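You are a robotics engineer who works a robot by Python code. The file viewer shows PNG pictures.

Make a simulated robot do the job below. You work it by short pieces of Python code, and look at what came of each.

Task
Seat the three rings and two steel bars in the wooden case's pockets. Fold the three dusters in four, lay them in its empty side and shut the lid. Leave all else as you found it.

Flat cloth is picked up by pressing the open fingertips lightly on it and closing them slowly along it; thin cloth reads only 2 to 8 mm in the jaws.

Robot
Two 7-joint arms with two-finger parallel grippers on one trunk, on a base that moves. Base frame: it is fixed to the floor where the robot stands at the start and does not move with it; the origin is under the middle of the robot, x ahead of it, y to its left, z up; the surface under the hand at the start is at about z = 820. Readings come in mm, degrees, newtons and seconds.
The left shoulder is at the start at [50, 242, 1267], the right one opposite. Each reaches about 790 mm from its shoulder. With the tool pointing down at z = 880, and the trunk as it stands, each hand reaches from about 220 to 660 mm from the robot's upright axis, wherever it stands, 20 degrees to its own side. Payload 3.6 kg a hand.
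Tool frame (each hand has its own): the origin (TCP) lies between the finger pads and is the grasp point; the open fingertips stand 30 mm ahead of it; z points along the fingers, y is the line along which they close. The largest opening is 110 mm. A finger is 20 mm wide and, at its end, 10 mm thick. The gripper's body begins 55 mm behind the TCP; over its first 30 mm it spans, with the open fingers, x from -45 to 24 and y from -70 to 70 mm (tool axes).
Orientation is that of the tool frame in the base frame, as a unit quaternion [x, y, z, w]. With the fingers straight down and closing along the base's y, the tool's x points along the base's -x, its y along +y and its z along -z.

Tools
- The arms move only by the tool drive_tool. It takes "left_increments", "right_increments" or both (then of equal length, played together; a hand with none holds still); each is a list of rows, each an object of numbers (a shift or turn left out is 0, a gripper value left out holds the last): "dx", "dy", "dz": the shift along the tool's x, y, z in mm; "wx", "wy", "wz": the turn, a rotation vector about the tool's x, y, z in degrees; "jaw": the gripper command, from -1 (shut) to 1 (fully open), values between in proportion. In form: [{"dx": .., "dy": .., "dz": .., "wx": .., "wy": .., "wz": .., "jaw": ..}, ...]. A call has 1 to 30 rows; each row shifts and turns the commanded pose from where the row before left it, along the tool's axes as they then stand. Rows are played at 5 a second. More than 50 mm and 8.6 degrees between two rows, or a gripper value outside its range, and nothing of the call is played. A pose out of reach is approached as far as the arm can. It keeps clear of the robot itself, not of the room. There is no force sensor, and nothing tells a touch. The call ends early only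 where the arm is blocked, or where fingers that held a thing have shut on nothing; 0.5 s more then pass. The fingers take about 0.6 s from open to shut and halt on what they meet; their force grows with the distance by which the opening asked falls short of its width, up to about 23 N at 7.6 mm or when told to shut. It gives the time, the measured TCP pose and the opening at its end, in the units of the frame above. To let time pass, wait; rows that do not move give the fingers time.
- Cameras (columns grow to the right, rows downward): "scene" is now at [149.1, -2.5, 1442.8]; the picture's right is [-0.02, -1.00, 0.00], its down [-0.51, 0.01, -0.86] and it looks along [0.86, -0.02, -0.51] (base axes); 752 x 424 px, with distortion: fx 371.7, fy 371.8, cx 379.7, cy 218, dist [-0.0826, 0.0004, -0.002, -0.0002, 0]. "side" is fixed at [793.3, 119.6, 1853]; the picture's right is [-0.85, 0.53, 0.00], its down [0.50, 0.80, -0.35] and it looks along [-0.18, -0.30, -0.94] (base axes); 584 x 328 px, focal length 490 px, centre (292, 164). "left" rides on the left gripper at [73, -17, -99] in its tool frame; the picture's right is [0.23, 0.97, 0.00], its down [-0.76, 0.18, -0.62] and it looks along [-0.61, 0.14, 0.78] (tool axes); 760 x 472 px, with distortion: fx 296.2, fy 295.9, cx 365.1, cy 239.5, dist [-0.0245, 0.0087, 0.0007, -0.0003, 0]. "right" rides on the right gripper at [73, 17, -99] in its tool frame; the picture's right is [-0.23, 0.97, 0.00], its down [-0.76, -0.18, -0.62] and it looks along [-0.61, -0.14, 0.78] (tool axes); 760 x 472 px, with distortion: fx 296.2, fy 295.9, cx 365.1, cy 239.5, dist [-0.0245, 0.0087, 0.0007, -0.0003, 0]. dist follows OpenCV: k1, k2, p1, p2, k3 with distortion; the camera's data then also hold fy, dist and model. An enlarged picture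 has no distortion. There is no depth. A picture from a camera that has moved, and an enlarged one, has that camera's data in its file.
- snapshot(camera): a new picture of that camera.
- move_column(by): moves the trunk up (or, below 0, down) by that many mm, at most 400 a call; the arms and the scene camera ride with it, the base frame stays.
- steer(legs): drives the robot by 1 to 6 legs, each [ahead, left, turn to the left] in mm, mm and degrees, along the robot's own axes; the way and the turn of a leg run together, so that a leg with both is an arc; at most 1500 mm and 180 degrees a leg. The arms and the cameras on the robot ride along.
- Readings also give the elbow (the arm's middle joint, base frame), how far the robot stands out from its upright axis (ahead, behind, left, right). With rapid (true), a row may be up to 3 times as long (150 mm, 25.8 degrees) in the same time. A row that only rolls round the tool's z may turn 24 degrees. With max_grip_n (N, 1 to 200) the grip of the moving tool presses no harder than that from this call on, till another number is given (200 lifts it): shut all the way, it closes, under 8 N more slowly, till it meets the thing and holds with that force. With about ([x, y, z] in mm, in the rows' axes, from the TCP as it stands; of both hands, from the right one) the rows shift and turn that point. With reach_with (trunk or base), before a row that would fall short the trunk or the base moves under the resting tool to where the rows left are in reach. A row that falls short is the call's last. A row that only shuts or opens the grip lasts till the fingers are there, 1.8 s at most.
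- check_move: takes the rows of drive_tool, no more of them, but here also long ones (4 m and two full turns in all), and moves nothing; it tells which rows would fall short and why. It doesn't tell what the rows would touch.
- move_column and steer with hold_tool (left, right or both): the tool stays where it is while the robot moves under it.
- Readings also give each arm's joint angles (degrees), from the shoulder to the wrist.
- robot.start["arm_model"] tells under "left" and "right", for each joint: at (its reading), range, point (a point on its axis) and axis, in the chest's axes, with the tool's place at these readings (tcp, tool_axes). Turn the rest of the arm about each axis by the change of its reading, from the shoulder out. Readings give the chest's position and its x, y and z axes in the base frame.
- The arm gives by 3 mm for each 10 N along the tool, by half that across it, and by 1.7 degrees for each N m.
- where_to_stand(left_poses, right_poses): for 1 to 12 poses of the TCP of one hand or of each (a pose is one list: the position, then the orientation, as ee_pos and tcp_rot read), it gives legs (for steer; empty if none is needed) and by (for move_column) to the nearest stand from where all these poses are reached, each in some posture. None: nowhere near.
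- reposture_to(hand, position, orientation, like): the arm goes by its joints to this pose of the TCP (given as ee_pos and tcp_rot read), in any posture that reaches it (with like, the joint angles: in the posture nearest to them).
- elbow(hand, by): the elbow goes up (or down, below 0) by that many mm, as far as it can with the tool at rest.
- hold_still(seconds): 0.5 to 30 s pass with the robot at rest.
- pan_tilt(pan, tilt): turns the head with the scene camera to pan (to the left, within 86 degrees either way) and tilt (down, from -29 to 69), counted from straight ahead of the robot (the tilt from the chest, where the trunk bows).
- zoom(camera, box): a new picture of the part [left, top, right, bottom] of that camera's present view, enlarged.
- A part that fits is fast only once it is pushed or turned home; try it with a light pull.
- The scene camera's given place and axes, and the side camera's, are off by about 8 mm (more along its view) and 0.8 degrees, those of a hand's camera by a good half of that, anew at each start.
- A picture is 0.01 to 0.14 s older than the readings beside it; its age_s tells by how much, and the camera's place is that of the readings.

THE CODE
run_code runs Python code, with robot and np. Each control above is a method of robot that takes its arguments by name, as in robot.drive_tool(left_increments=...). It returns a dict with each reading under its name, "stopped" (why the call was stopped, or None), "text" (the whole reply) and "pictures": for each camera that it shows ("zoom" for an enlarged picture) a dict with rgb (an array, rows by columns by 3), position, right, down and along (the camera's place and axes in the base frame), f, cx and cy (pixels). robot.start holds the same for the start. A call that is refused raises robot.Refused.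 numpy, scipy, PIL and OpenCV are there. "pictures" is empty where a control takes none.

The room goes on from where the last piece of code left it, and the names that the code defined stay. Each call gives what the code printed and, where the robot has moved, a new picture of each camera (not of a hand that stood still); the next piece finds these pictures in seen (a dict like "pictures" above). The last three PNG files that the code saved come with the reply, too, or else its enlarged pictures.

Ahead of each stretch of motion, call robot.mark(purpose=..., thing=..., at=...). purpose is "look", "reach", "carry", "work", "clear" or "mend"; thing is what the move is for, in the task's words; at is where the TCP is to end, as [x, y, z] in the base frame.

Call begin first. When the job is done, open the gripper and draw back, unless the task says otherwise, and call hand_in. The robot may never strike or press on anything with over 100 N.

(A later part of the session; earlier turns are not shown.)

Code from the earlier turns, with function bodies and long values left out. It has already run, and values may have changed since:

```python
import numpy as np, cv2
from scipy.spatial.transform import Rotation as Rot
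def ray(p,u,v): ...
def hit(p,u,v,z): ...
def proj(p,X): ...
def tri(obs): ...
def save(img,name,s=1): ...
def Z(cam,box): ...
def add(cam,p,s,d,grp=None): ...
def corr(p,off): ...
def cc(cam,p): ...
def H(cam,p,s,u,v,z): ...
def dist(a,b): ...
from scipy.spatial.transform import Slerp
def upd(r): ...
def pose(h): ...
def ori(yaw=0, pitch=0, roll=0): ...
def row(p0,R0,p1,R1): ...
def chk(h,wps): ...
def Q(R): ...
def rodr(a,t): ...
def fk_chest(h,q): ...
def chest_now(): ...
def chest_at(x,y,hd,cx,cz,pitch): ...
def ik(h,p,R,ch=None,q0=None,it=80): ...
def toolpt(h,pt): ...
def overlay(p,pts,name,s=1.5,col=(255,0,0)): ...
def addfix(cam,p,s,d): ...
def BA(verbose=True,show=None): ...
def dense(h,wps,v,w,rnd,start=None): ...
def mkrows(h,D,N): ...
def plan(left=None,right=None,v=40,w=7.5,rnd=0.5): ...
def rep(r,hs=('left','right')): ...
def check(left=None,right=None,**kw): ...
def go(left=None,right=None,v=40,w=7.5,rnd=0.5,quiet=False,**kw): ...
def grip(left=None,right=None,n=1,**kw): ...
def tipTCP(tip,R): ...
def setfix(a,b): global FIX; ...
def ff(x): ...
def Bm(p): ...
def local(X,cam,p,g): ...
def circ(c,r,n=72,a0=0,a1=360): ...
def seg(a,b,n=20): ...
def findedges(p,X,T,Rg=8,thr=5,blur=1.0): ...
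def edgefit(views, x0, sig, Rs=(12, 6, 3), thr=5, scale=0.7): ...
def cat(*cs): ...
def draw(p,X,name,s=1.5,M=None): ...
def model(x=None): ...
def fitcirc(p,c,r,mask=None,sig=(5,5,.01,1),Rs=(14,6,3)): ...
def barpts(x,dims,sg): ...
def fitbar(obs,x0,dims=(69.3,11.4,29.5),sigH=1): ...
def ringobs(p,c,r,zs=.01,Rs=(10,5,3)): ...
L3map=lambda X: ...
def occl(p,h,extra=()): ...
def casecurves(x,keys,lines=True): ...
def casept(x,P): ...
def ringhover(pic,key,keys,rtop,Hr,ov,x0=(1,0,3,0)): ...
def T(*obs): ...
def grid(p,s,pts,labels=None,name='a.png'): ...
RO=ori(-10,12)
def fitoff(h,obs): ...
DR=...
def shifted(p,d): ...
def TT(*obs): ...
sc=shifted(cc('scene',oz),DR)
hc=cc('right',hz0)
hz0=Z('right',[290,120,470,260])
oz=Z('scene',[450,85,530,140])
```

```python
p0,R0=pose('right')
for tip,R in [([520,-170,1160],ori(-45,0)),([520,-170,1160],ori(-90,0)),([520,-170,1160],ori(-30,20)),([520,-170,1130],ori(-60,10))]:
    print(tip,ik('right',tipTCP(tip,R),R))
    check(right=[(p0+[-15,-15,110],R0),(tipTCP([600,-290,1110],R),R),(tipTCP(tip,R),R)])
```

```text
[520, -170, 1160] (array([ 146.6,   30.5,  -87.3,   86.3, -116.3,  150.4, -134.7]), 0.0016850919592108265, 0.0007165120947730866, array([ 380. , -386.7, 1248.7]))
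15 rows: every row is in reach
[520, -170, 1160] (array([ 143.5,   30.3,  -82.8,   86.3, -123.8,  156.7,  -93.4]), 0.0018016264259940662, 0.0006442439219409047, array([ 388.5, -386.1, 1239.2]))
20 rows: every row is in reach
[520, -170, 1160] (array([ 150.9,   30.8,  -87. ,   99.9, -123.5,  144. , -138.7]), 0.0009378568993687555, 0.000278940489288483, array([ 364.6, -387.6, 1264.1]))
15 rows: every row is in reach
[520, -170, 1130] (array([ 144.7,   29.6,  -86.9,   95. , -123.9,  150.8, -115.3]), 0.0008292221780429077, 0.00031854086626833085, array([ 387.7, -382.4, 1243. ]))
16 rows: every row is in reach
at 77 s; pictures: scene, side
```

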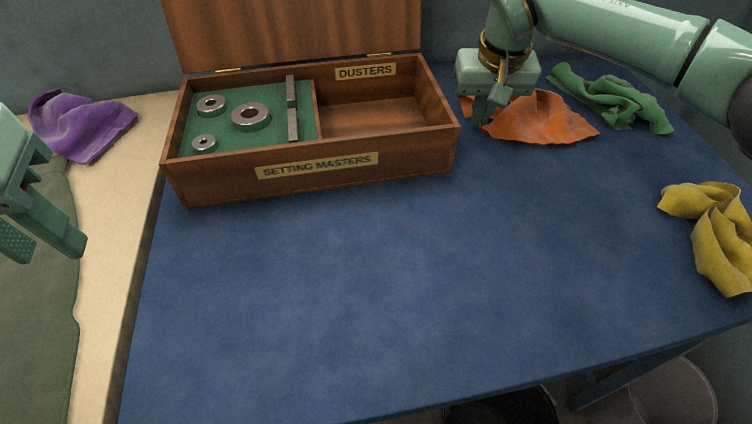

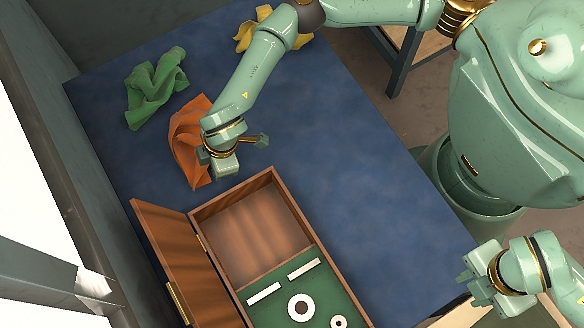

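```python
p0,R0=pose('right');RH=ori(-75,8)
robot.mark(purpose='carry',thing='orange duster',at=tipTCP([520,-170,1175],RH).tolist())
go(right=[(p0+[-15,-15,110],R0,None,25),(tipTCP([600,-310,1120],RH),ori(-45,15)),(tipTCP([520,-170,1175],RH),RH,None,25)],v=32,rnd=0.8)
robot.mark(purpose='look',thing='orange duster')
upd(robot.pan_tilt(pan=-14,tilt=37))
```

```text
t=81.9 stopped=None
 right [ 516.5 -167.1 1203.4] zaxis [0.037, -0.132, -0.991] yaxis [0.966, 0.257, 0.002] w=1.9 q=[154, 26, -95, 85, -118, 153, -110] el=[364, -366, 1279]
at 84 s; pictures: scene, right, side
```

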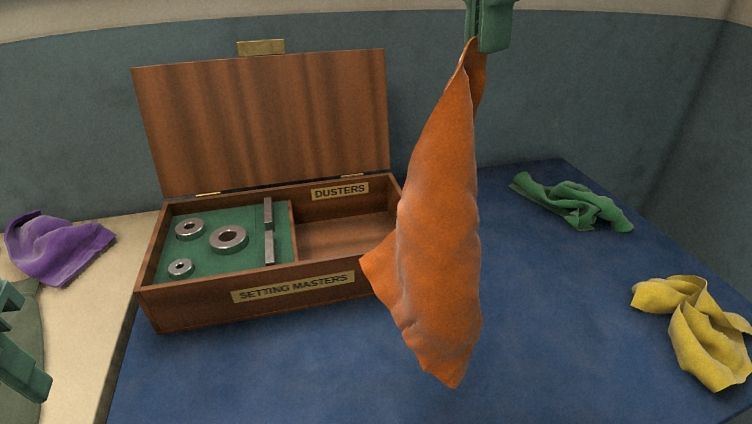

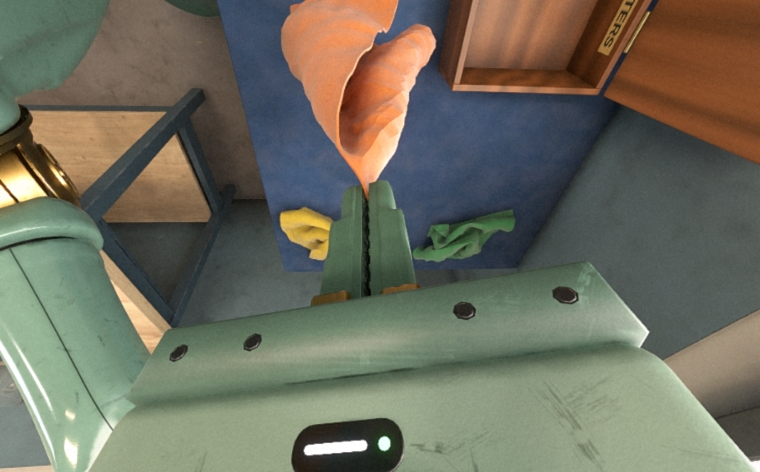

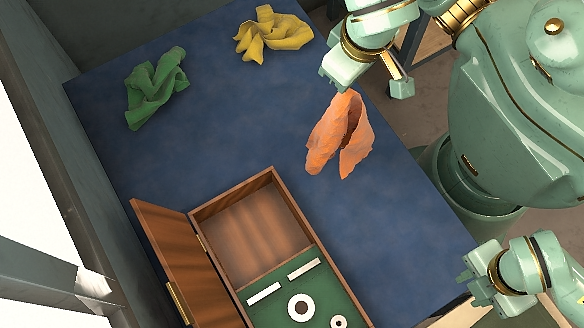

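```python
a=Z('scene',[320,170,540,400]);b=Z('side',[285,80,395,190]);c=Z('right',[250,0,470,210])
save(a['rgb'],'a.png',1.6);save(b['rgb'],'b.png',2);save(c['rgb'],'c.png',1.5)
```

```text
at 88 s; pictures: a.png, b.png, c.png
```

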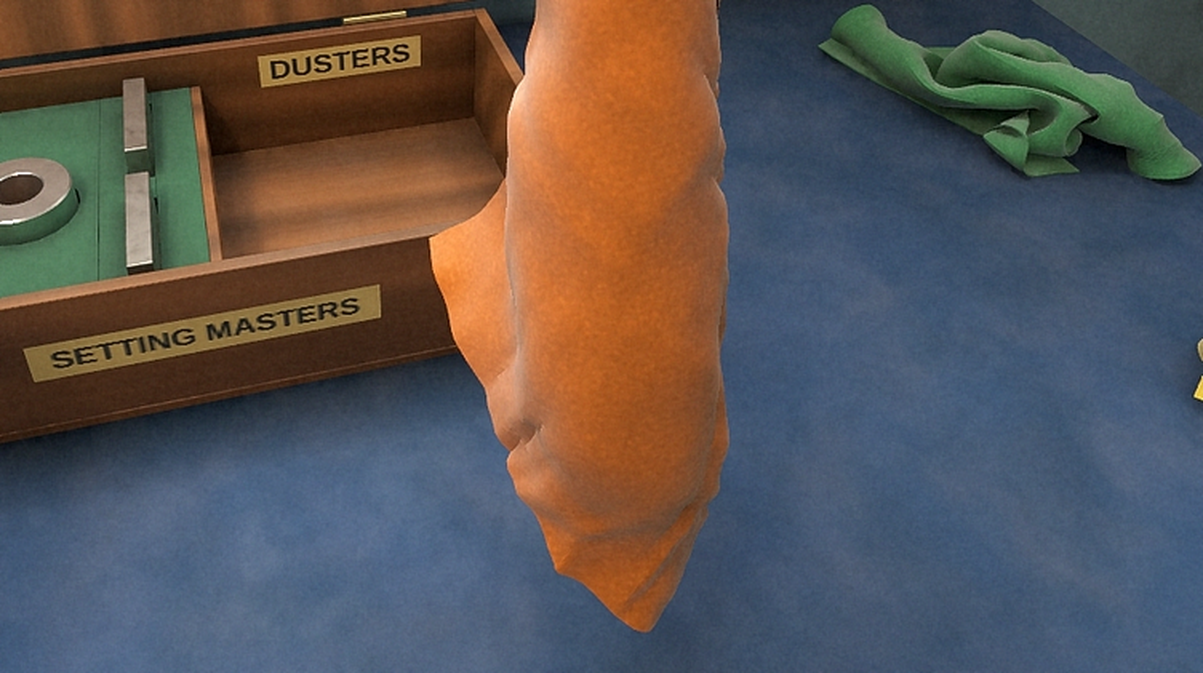

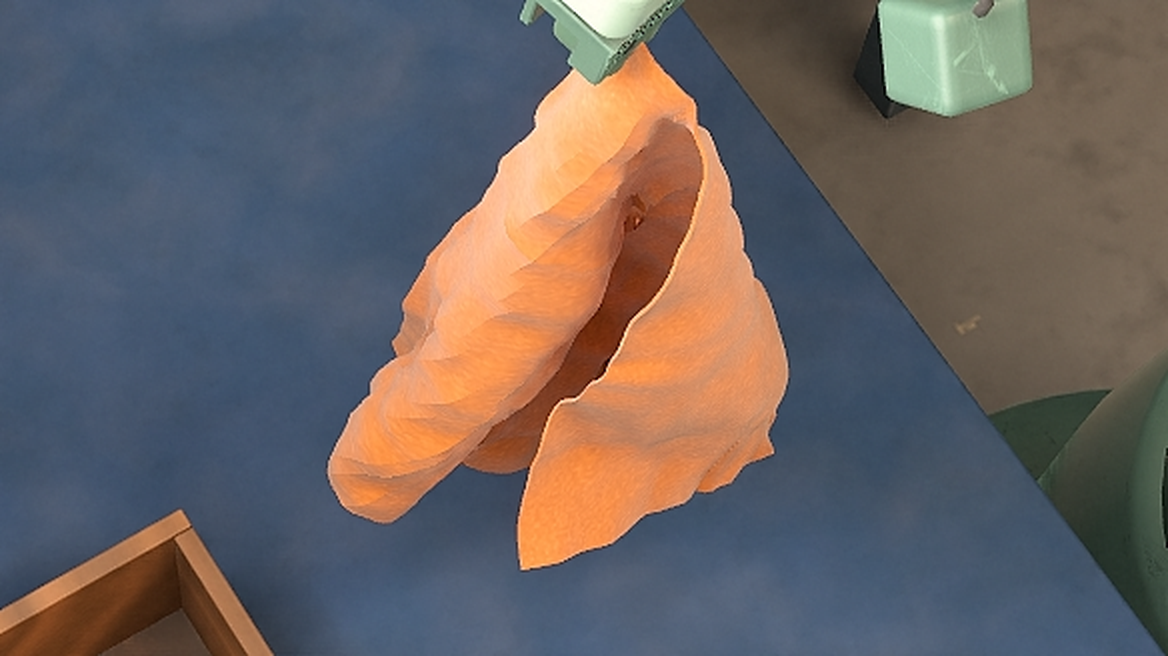

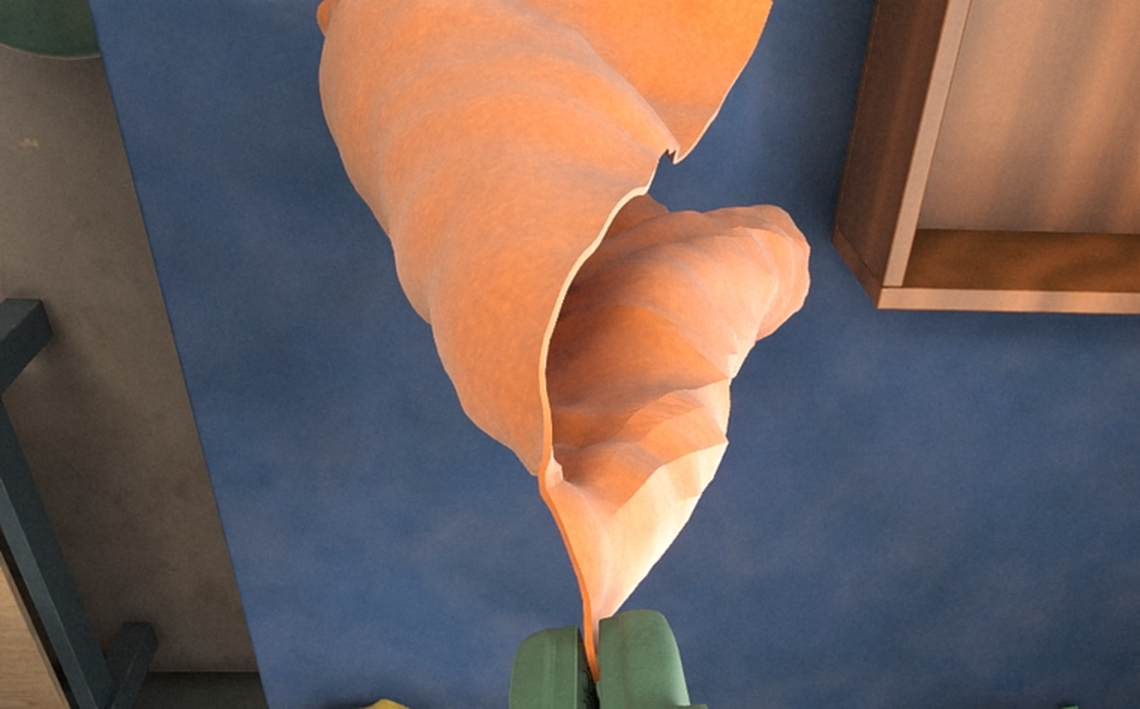

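```python
def epi(pa,sa,uv,pb,sb,poly):
    # match point uv in picture a with the polyline in picture b
    o,d=ray(pa,(uv[0]+.5)/sa-.5,(uv[1]+.5)/sa-.5);best=None
    P=np.array(poly,float);P=np.concatenate([np.linspace(P[i],P[i+1],60) for i in range(len(P)-1)])
    for u,v in P:
        X,e=tri([(pa,(uv[0]+.5)/sa-.5,(uv[1]+.5)/sa-.5),(pb,(u+.5)/sb-.5,(v+.5)/sb-.5)])
        o2,d2=ray(pb,(u+.5)/sb-.5,(v+.5)/sb-.5);n=np.cross(d,d2);ee=abs((o2-o)@n)/np.linalg.norm(n)
        if best is None or ee<best[1]: best=(X,round(ee,2),(round(u),round(v)))
    return best
A,B=cc('scene',a),cc('side',b)
O1,e=TT((A,1.6,430,238),(B,2,521,569));print('O1',O1,e,'dist',dist(O1,toolpt('right',[-1,0,25])-DR))
for uv in[(441,290),(452,340),(485,388)]: print('low',epi(A,1.6,uv,B,2,[(521,569),(570,558),(612,544),(645,515),(696,491)]))
for uv in[(455,229),(478,215),(503,180)]: print('up',epi(A,1.6,uv,B,2,[(521,569),(519,520),(530,468),(548,415),(565,400),(600,378),(630,325)]))
print('bottom',TT((A,1.6,649,631),(B,2,774,454)))
```

```text
O1 [ 569.3 -107.   971.5] [2.2, 2.2] dist 227.1114153590537
low (array([ 537.3, -100.3,  975.8]), np.float64(0.0), (619, 538))
low (array([ 534.2, -104.4,  953.6]), np.float64(1.79), (612, 544))
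low (array([ 540.1, -118.5,  916.4]), np.float64(0.01), (566, 559))
up (array([ 566.9, -113.7,  975.4]), np.float64(0.05), (520, 551))
up (array([ 562.9, -121.1,  983.7]), np.float64(0.05), (520, 517))
up (array([ 556.2, -127.7, 1003.7]), np.float64(0.03), (530, 468))
bottom (array([ 445.7, -132.3,  893.4]), [13.9, 13.9])
at 88 s; pictures: none, as the robot has not moved
```

```python
def frame(z,y):
    z=np.array(z,float);z/=np.linalg.norm(z);y=np.array(y,float);y-=z*(y@z);y/=np.linalg.norm(y)
    return Rot.from_matrix(np.stack([np.cross(y,z),y,z],1))
RH2=ori(-18,8);tipR=np.array([495,-160,1185.])
Rz=Rot.from_euler('z',57,degrees=True)
O1n=tipR-DR+Rz.apply(O1-(toolpt('right',[0,0,30])-DR));print(O1n)
zL=np.array([-np.cos(np.radians(75)),-np.sin(np.radians(75)),0]);RLh=frame(zL,-Rz.apply([-.17,.86,.49]));print(RLh.as_matrix().round(2).tolist())
sb=O1n-95*zL
wl=[(tipTCP([490,130,985],ori(-50,45)),ori(-50,45),50),(tipTCP(sb,RLh),RLh,60)]
wr=[(tipTCP(tipR,RH2),RH2)]
check(left=wl+[(tipTCP(O1n+20*zL,RLh),)],right=wr)
q=None
for p,R,*_ in wl:
    q,e,er,el=ik('left',p,R,None,q);print(q,e,er,el)
```

```text
[468.3 -87.  982.5]
[[-0.47, 0.84, -0.26], [0.13, -0.23, -0.97], [-0.87, -0.49, 0.0]]
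22 rows: left hand would fall short: row 6, 7, 8, 9 (row 6: joint 4 at its end (1 is at the shoulder); short by 4.0 mm and 4.0 degrees; another posture of the arm reaches the last pose; with reach_with the robot looks for a place from which the rows are in reach)
[ 151.2   70.1 -116.4  142.   110.4  -56.4   42.6] 27.351405196124173 2.6473749891079645 [ 298.4  517.9 1147.5]
[ 66.8  48.2 -56.8 115.  161.3 -55.  -29.6] 0.0027321547078687537 0.0007596121362778345 [380.4 446.9 933.5]
at 89 s; pictures: scene, side
```

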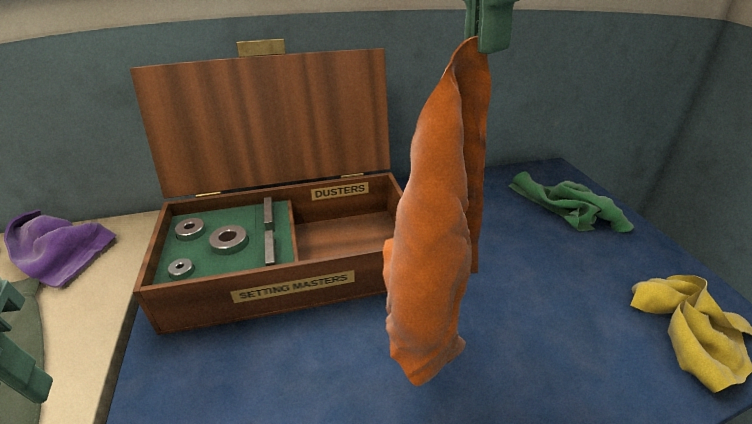

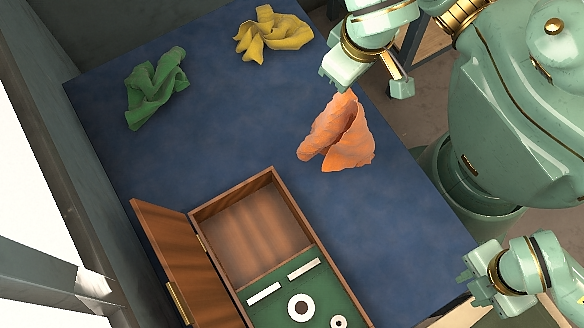

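```python
import time
ims=[]
for i in range(8):
    r=robot.snapshot(camera='side');ims.append(r['pictures']['side']['rgb'][80:190,280:400]);print(r.get('clock'),r['text'][:80].replace('\n',' | '))
save(np.concatenate([np.concatenate(ims[:4],1),np.concatenate(ims[4:],1)],0),'a.png',2.5)
```

```text
None taken
None taken
None taken
None taken
None taken
None taken
None taken
None taken
at 89 s; pictures: a.png
```

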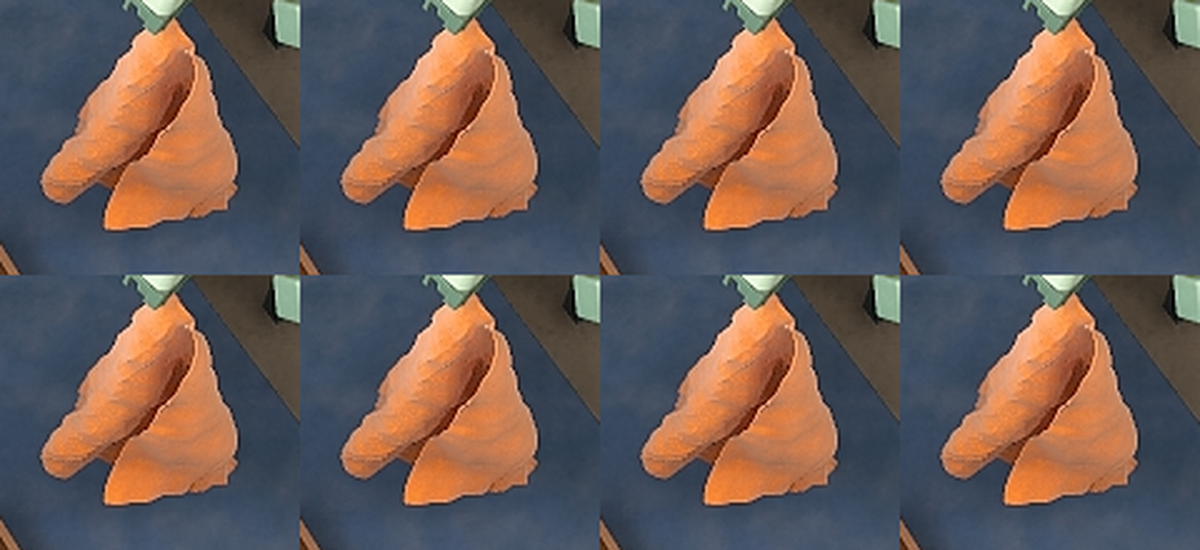

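```python
a=Z('scene',[320,170,540,400]);b=Z('side',[285,80,395,190]);c=Z('right',[250,0,470,210])
save(a['rgb'],'a.png',1.6);save(b['rgb'],'b.png',2);save(c['rgb'],'c.png',1.5)
```

```text
at 89 s; pictures: a.png, b.png, c.png
```

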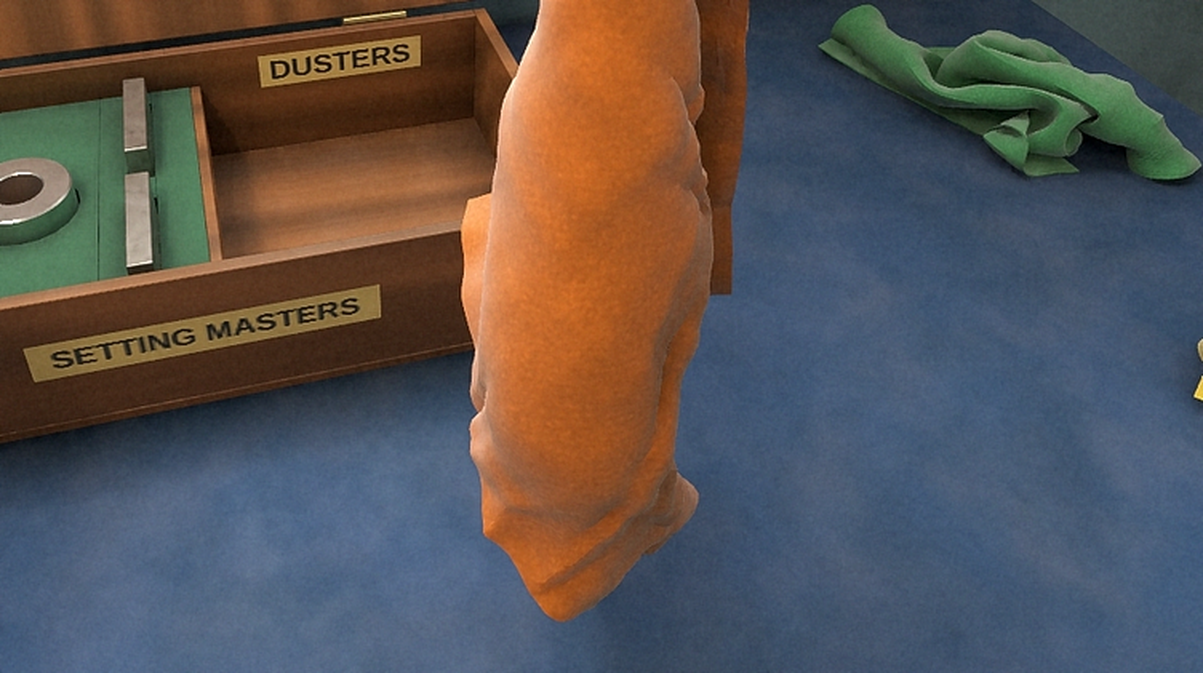

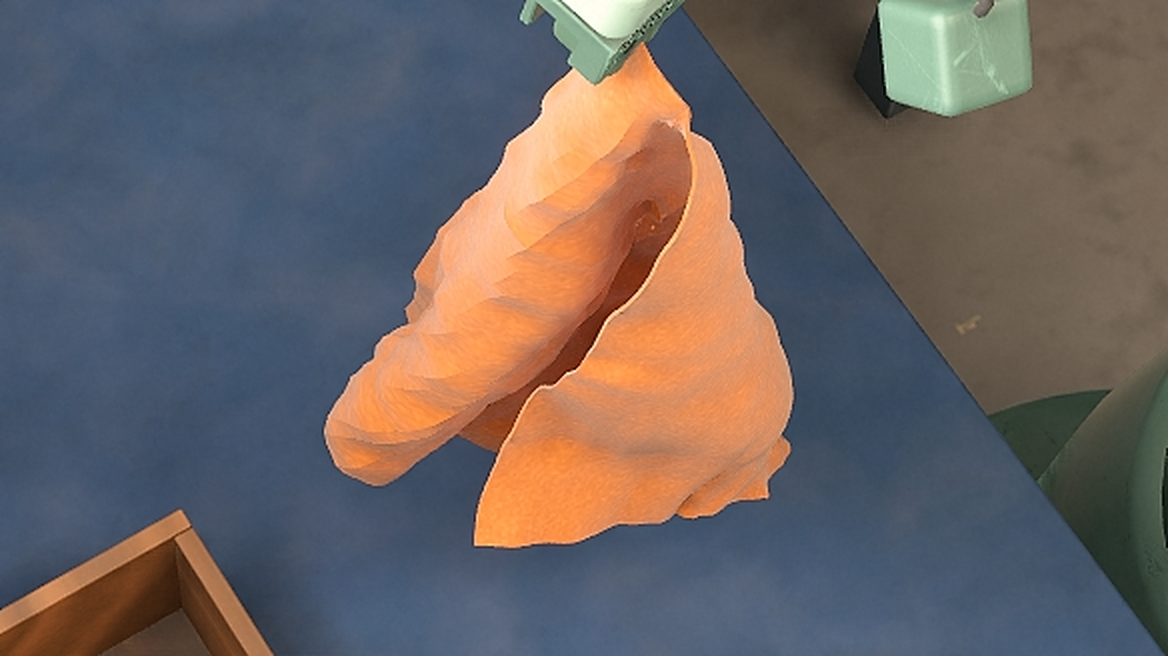

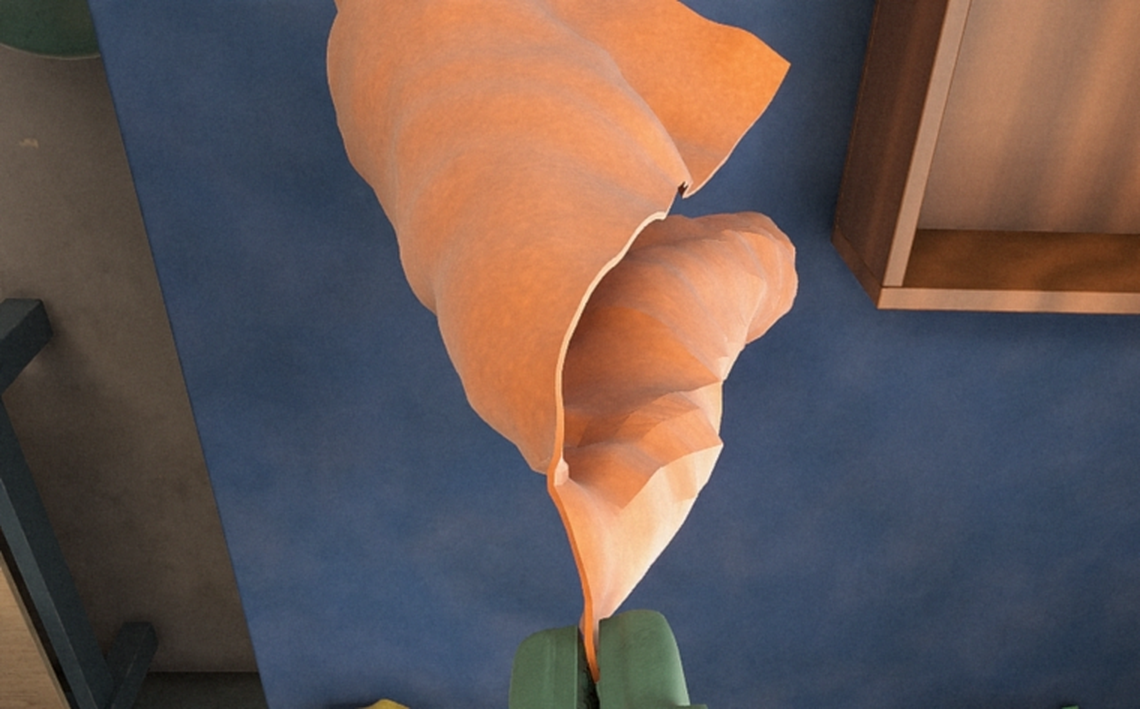

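```python
A,B,Cc=cc('scene',a),cc('side',b),shifted(cc('right',c),-DR)
print('O1',TT((A,1.6,468,198),(B,2,474,545)),TT((A,1.6,468,198),(B,2,474,545),(Cc,1.5,791,64)))
for uv in [(768,498),(790,442),(690,517)]:
    for s in [(560,621),(697,495),(484,532),(648,553)]:
        X,e=TT((A,1.6)+s,(B,2)+uv)
        if e[0]<4: print(uv,s,X,e)
print('other',epi(A,1.6,(731,294),B,2,[(326,430),(378,485),(440,450),(410,320),(415,270)]))
```

```text
O1 (array([ 579.3, -122.3,  978.4]), [0.1, 0.1]) (array([ 579.8, -123.5,  978.2]), [1.1, 1.2, 2.2])
(768, 498) (484, 532) [472.8 -96.9 930.4] [0.1, 0.1]
(790, 442) (560, 621) [ 447.7 -114.5  912. ] [0.3, 0.3]
(690, 517) (560, 621) [ 475.6 -126.3  856. ] [2.9, 2.9]
other (array([ 540.3, -218.3,  940. ]), np.float64(0.13), (411, 307))
at 89 s; pictures: none, as the robot has not moved
```

```python
def viaW(w,R): return np.array(w,float)+R.apply([0,0,190])
def slerp(R0,R1,t): return Slerp([0,1],Rot.concatenate([R0,R1]))(t)
def wrist(p,R): return np.array(p,float)-R.apply([0,0,190])
RH2=ori(-16,8);tipR=np.array([492,-160,1140.])
O1n=np.array([478,-88,945.])
sb=O1n-90*zL
pl,Rl=pose('left');pe=tipTCP(sb,RLh)
wl=[]
for t in(.33,.66):
    R=slerp(Rl,RLh,t);wl.append((viaW(wrist(pl,Rl)*(1-t)+wrist(pe,RLh)*t+[25,0,15],R),R,50))
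wl.append((pe,RLh,60))
wr=[(tipTCP(tipR+[3,-2,35],RH2),RH2,None),(tipTCP(tipR,RH2),RH2,None,7)]
t=check(left=wl,right=wr)
if 'every row' in t:
    robot.mark(purpose='reach',thing='second corner of the orange duster',at=tipTCP(O1n+20*zL,RLh).tolist())
    go(left=wl,right=wr,rnd=0.8)
    upd(robot.hold_still(seconds=1.5))
```

```text
17 rows: every row is in reach
t=93.2 stopped=None
 left [508.9  28.1 944.9] zaxis [-0.261, -0.965, -0.001] yaxis [0.841, -0.226, -0.492] w=59.6 q=[56, 41, -47, 111, 153, -63, -24] el=[368, 422, 884]
 right [ 487.9 -159.1 1169.4] zaxis [0.136, -0.036, -0.99] yaxis [0.279, 0.96, 0.004] w=1.9 q=[149, 34, -87, 102, -108, 137, -145] el=[364, -403, 1252]
at 95 s; pictures: scene, right, left, side
```

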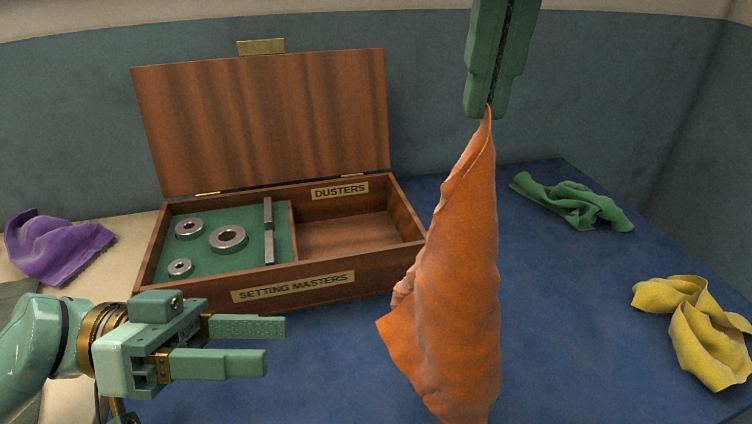

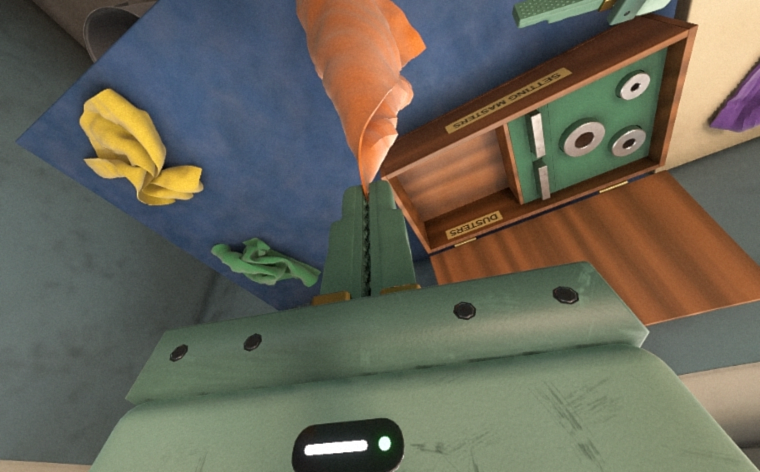

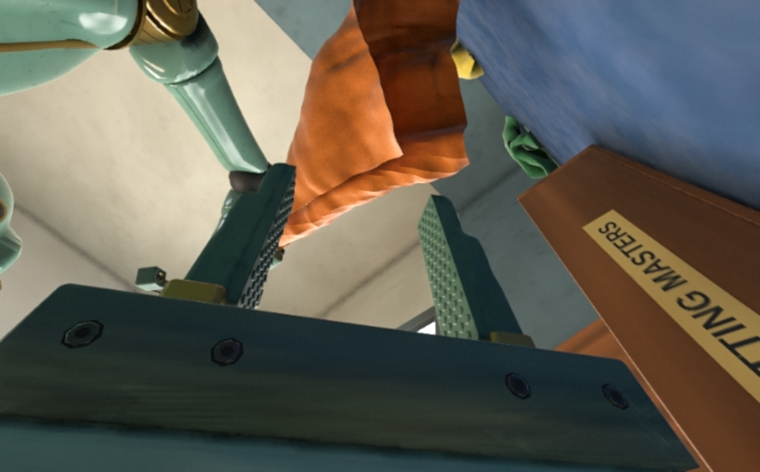

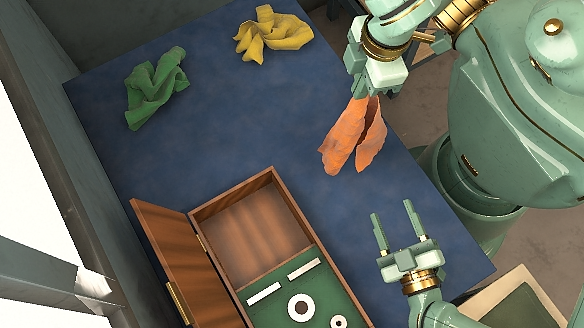

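```python
a=Z('scene',[330,240,500,420]);b=Z('side',[300,95,410,190]);c=Z('left',[270,0,510,240]);d=Z('right',[290,0,450,130])
save(a['rgb'],'a.png',1.5);save(b['rgb'],'b.png',2);save(np.concatenate([c['rgb'],d['rgb']],0),'c.png',1)
```

```text
at 98 s; pictures: a.png, b.png, c.png
```

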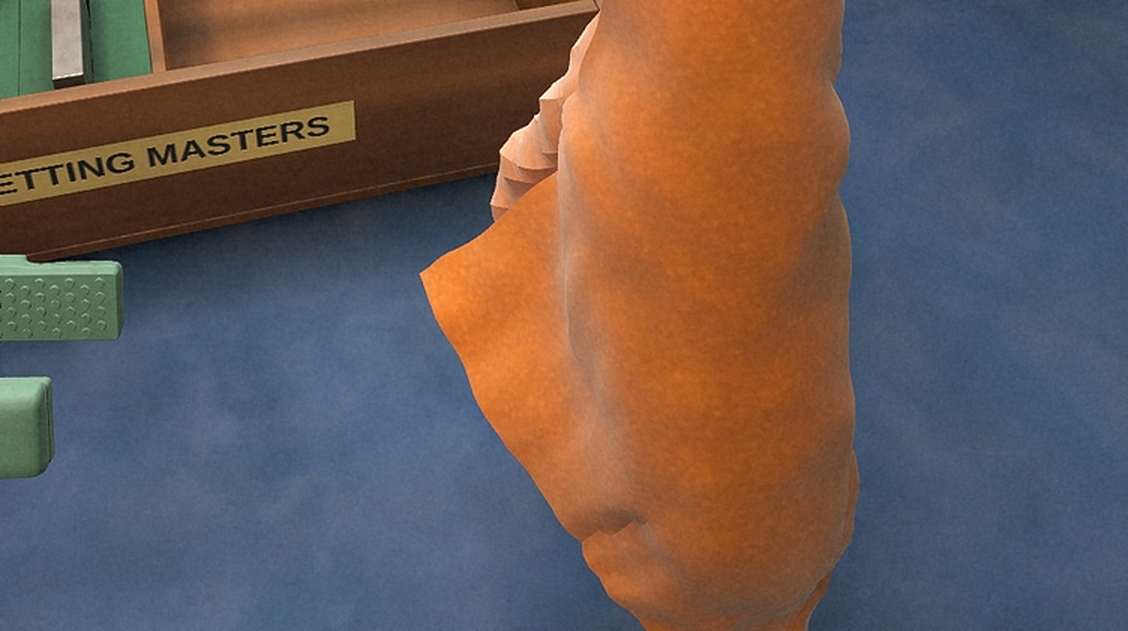

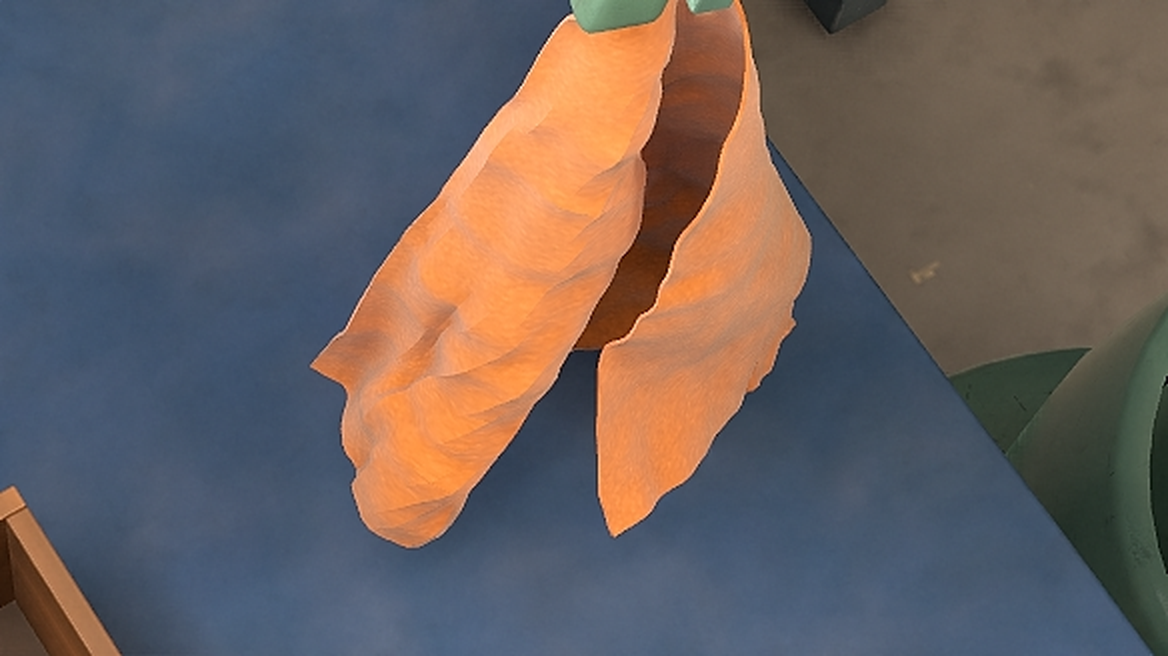

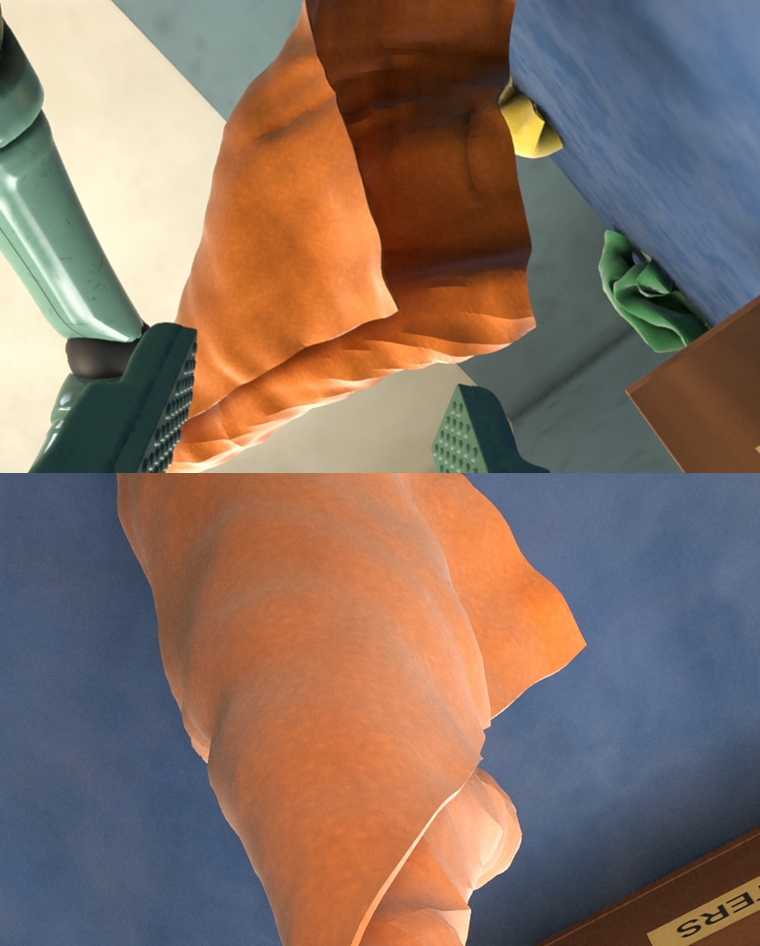

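```python
print(c['rgb'].shape)
A,B,Cl,Dr=cc('scene',a),cc('side',b),cc('left',c),shifted(cc('right',d),-DR)
print(TT((A,1.5,419,273),(B,2,615,537)))
print(TT((A,1.5,419,273),(B,2,615,537),(Cl,1,398,313)))
print(TT((A,1.5,419,273),(B,2,615,537),(Dr,1,587,644-473)))
lowL=[(398,313),(383,275),(378,225),(355,160),(335,95),(310,30)];upL=[(398,313),(345,330),(300,352),(250,380),(195,412)]
for uv in[(438,322),(468,380),(500,435)]: print('low',epi(A,1.5,uv,Cl,1,lowL))
for uv in[(462,245),(500,215),(555,173)]: print('up',epi(A,1.5,uv,Cl,1,upL))
print('O3',epi(B,2,(310,366),Cl,1,[(536,325),(530,250),(520,180),(500,100)]))
```

```text
(473, 760, 3)
(array([507.3, -89.9, 941.3]), [0.0, 0.0])
(array([508.1, -90.3, 939.3]), [0.6, 1.3, 1.0])
(array([508.1, -91.5, 940.1]), [1.4, 1.8, 2.9])
low (array([495.5, -92.3, 933.6]), np.float64(0.08), (383, 276))
low (array([481.9, -97.1, 923.8]), np.float64(0.11), (378, 226))
low (array([ 466.9, -101.9,  918. ]), np.float64(0.16), (362, 180))
up (array([ 502.5, -101. ,  955.5]), np.float64(0.03), (358, 326))
up (array([ 498.3, -110.1,  969.7]), np.float64(0.03), (331, 337))
up (array([ 495.1, -123.6,  985.5]), np.float64(0.03), (308, 348))
O3 (array([ 539.8, -198.8,  890.2]), np.float64(0.16), (529, 243))
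at 98 s; pictures: none, as the robot has not moved
```

```python
def simpath(h,wps,**kw):
    P,Qs,J,tot=dense(h,wps,40,7.5,.5);q=None;out=[]
    for i in np.linspace(0,len(P)-1,25).astype(int):
        q,e,er,el=ik(h,P[i],Rot.from_quat(Qs[i]),None,q,it=15);out.append((q,e,el))
    els=np.array([o[2] for o in out]);print(h,'end q',q,'elbow end',els[-1],'min z',els[:,2].min().round(),'min x',els[:,0].min().round(),'max err',round(max(o[1] for o in out),1))
O1=np.array([507.5,-90,940.5])
RG=frame([-.52,-.78,-.35],[.84,-.47,-.26])
def at(X,R,tp): return np.array(X,float)-R.apply(tp)
wl=[(at(O1,RG,[6,0,55]),RG,55)]
simpath('left',wl);t=check(left=wl+[(at(O1,RG,[6,0,10]),)])
if 'every row' in t:
    go(left=wl,v=25,w=6)
    a=Z('scene',[300,240,470,420]);b=Z('side',[310,125,420,220]);c=Z('left',[250,40,490,280])
    save(a['rgb'],'a.png',1.5);save(b['rgb'],'b.png',2);save(c['rgb'],'c.png',1.5)
```

```text
left end q [ 81.1  22.  -59.4  88.9 153.3 -89.1 -21. ] elbow end [468.2 320.8 950.9] min z 885.0 min x 368.0 max err 0.0
8 rows: every row is in reach
t=99.9 stopped=None
 left [536.5 -49.6 965. ] zaxis [-0.523, -0.779, -0.346] yaxis [0.851, -0.459, -0.253] w=56.6 q=[81, 22, -59, 89, 153, -90, -21] el=[468, 320, 949]
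at 100 s; pictures: scene, left, side, a.png, b.png, c.png
```

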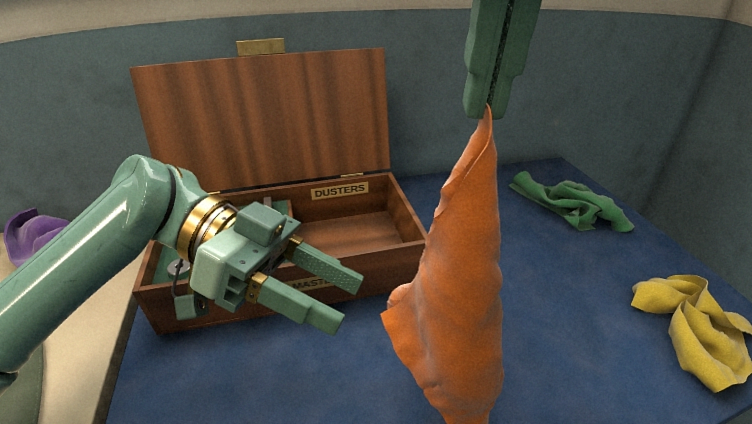

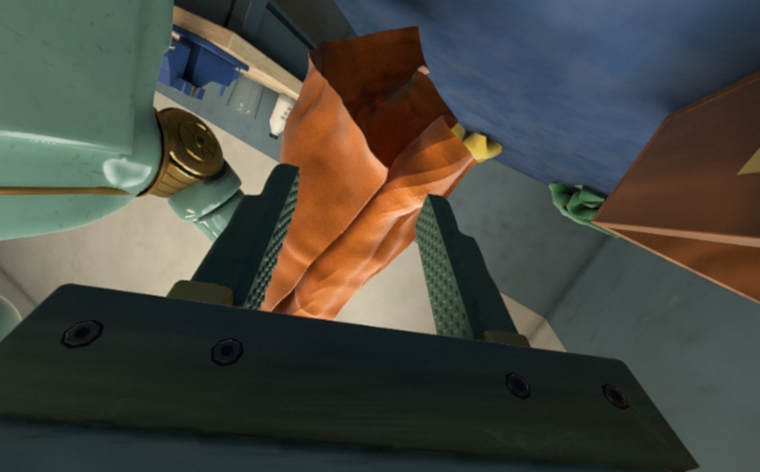

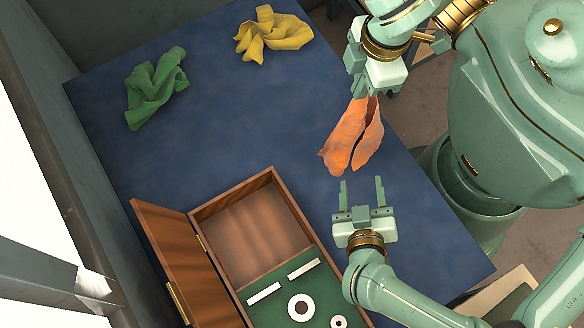

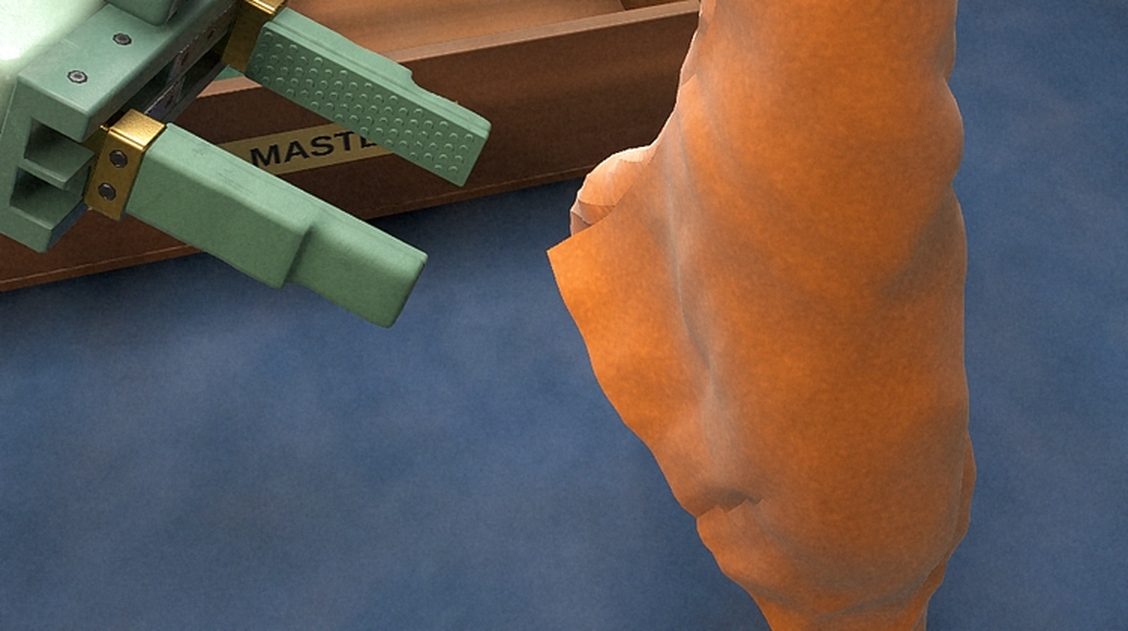

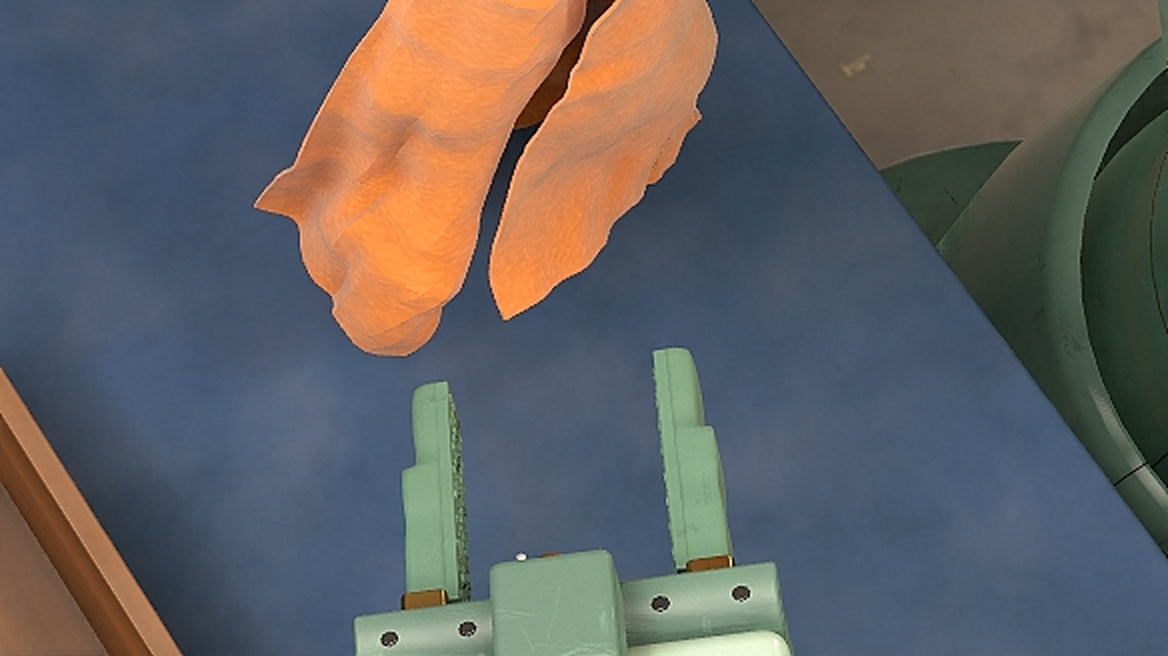

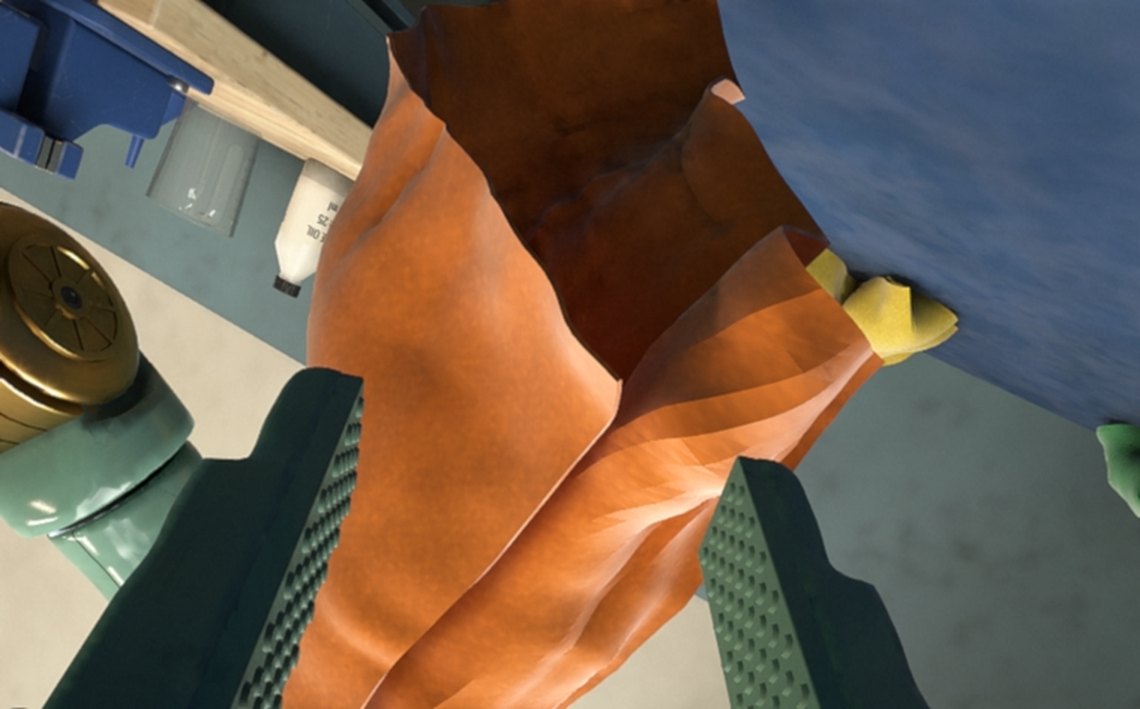

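```python
upd(robot.hold_still(seconds=4))
ims=[]
for i in range(4):
    ims.append(Z('side',[310,125,400,200])['rgb'][:,100:480]);upd(robot.hold_still(seconds=0.5))
save(np.concatenate([np.concatenate(ims[:2],1),np.concatenate(ims[2:],1)],0),'a.png',1.4)
```

```text
at 106 s; pictures: scene, side, a.png
```

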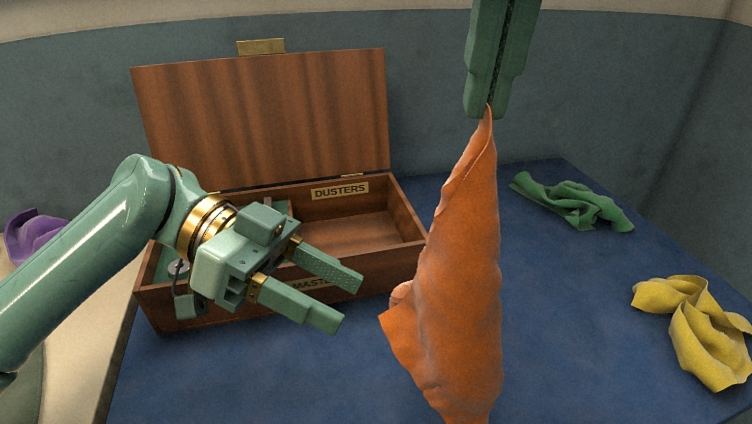

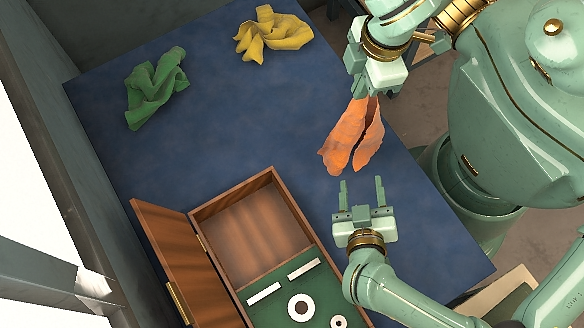

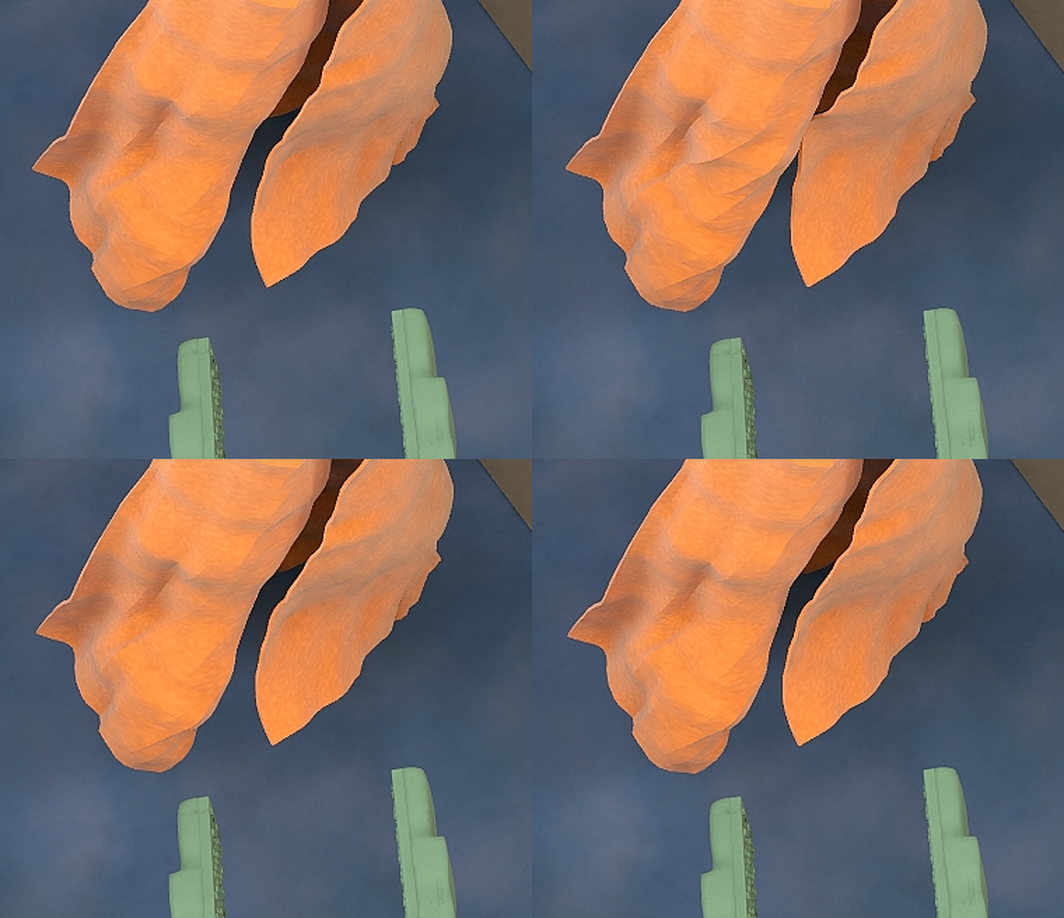

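```python
a=Z('scene',[300,240,470,420]);b=Z('side',[310,125,420,220]);c=Z('left',[250,40,490,280])
save(a['rgb'],'a.png',1.5);save(b['rgb'],'b.png',2);save(c['rgb'],'c.png',1.5)
```

```text
at 106 s; pictures: a.png, b.png, c.png
```

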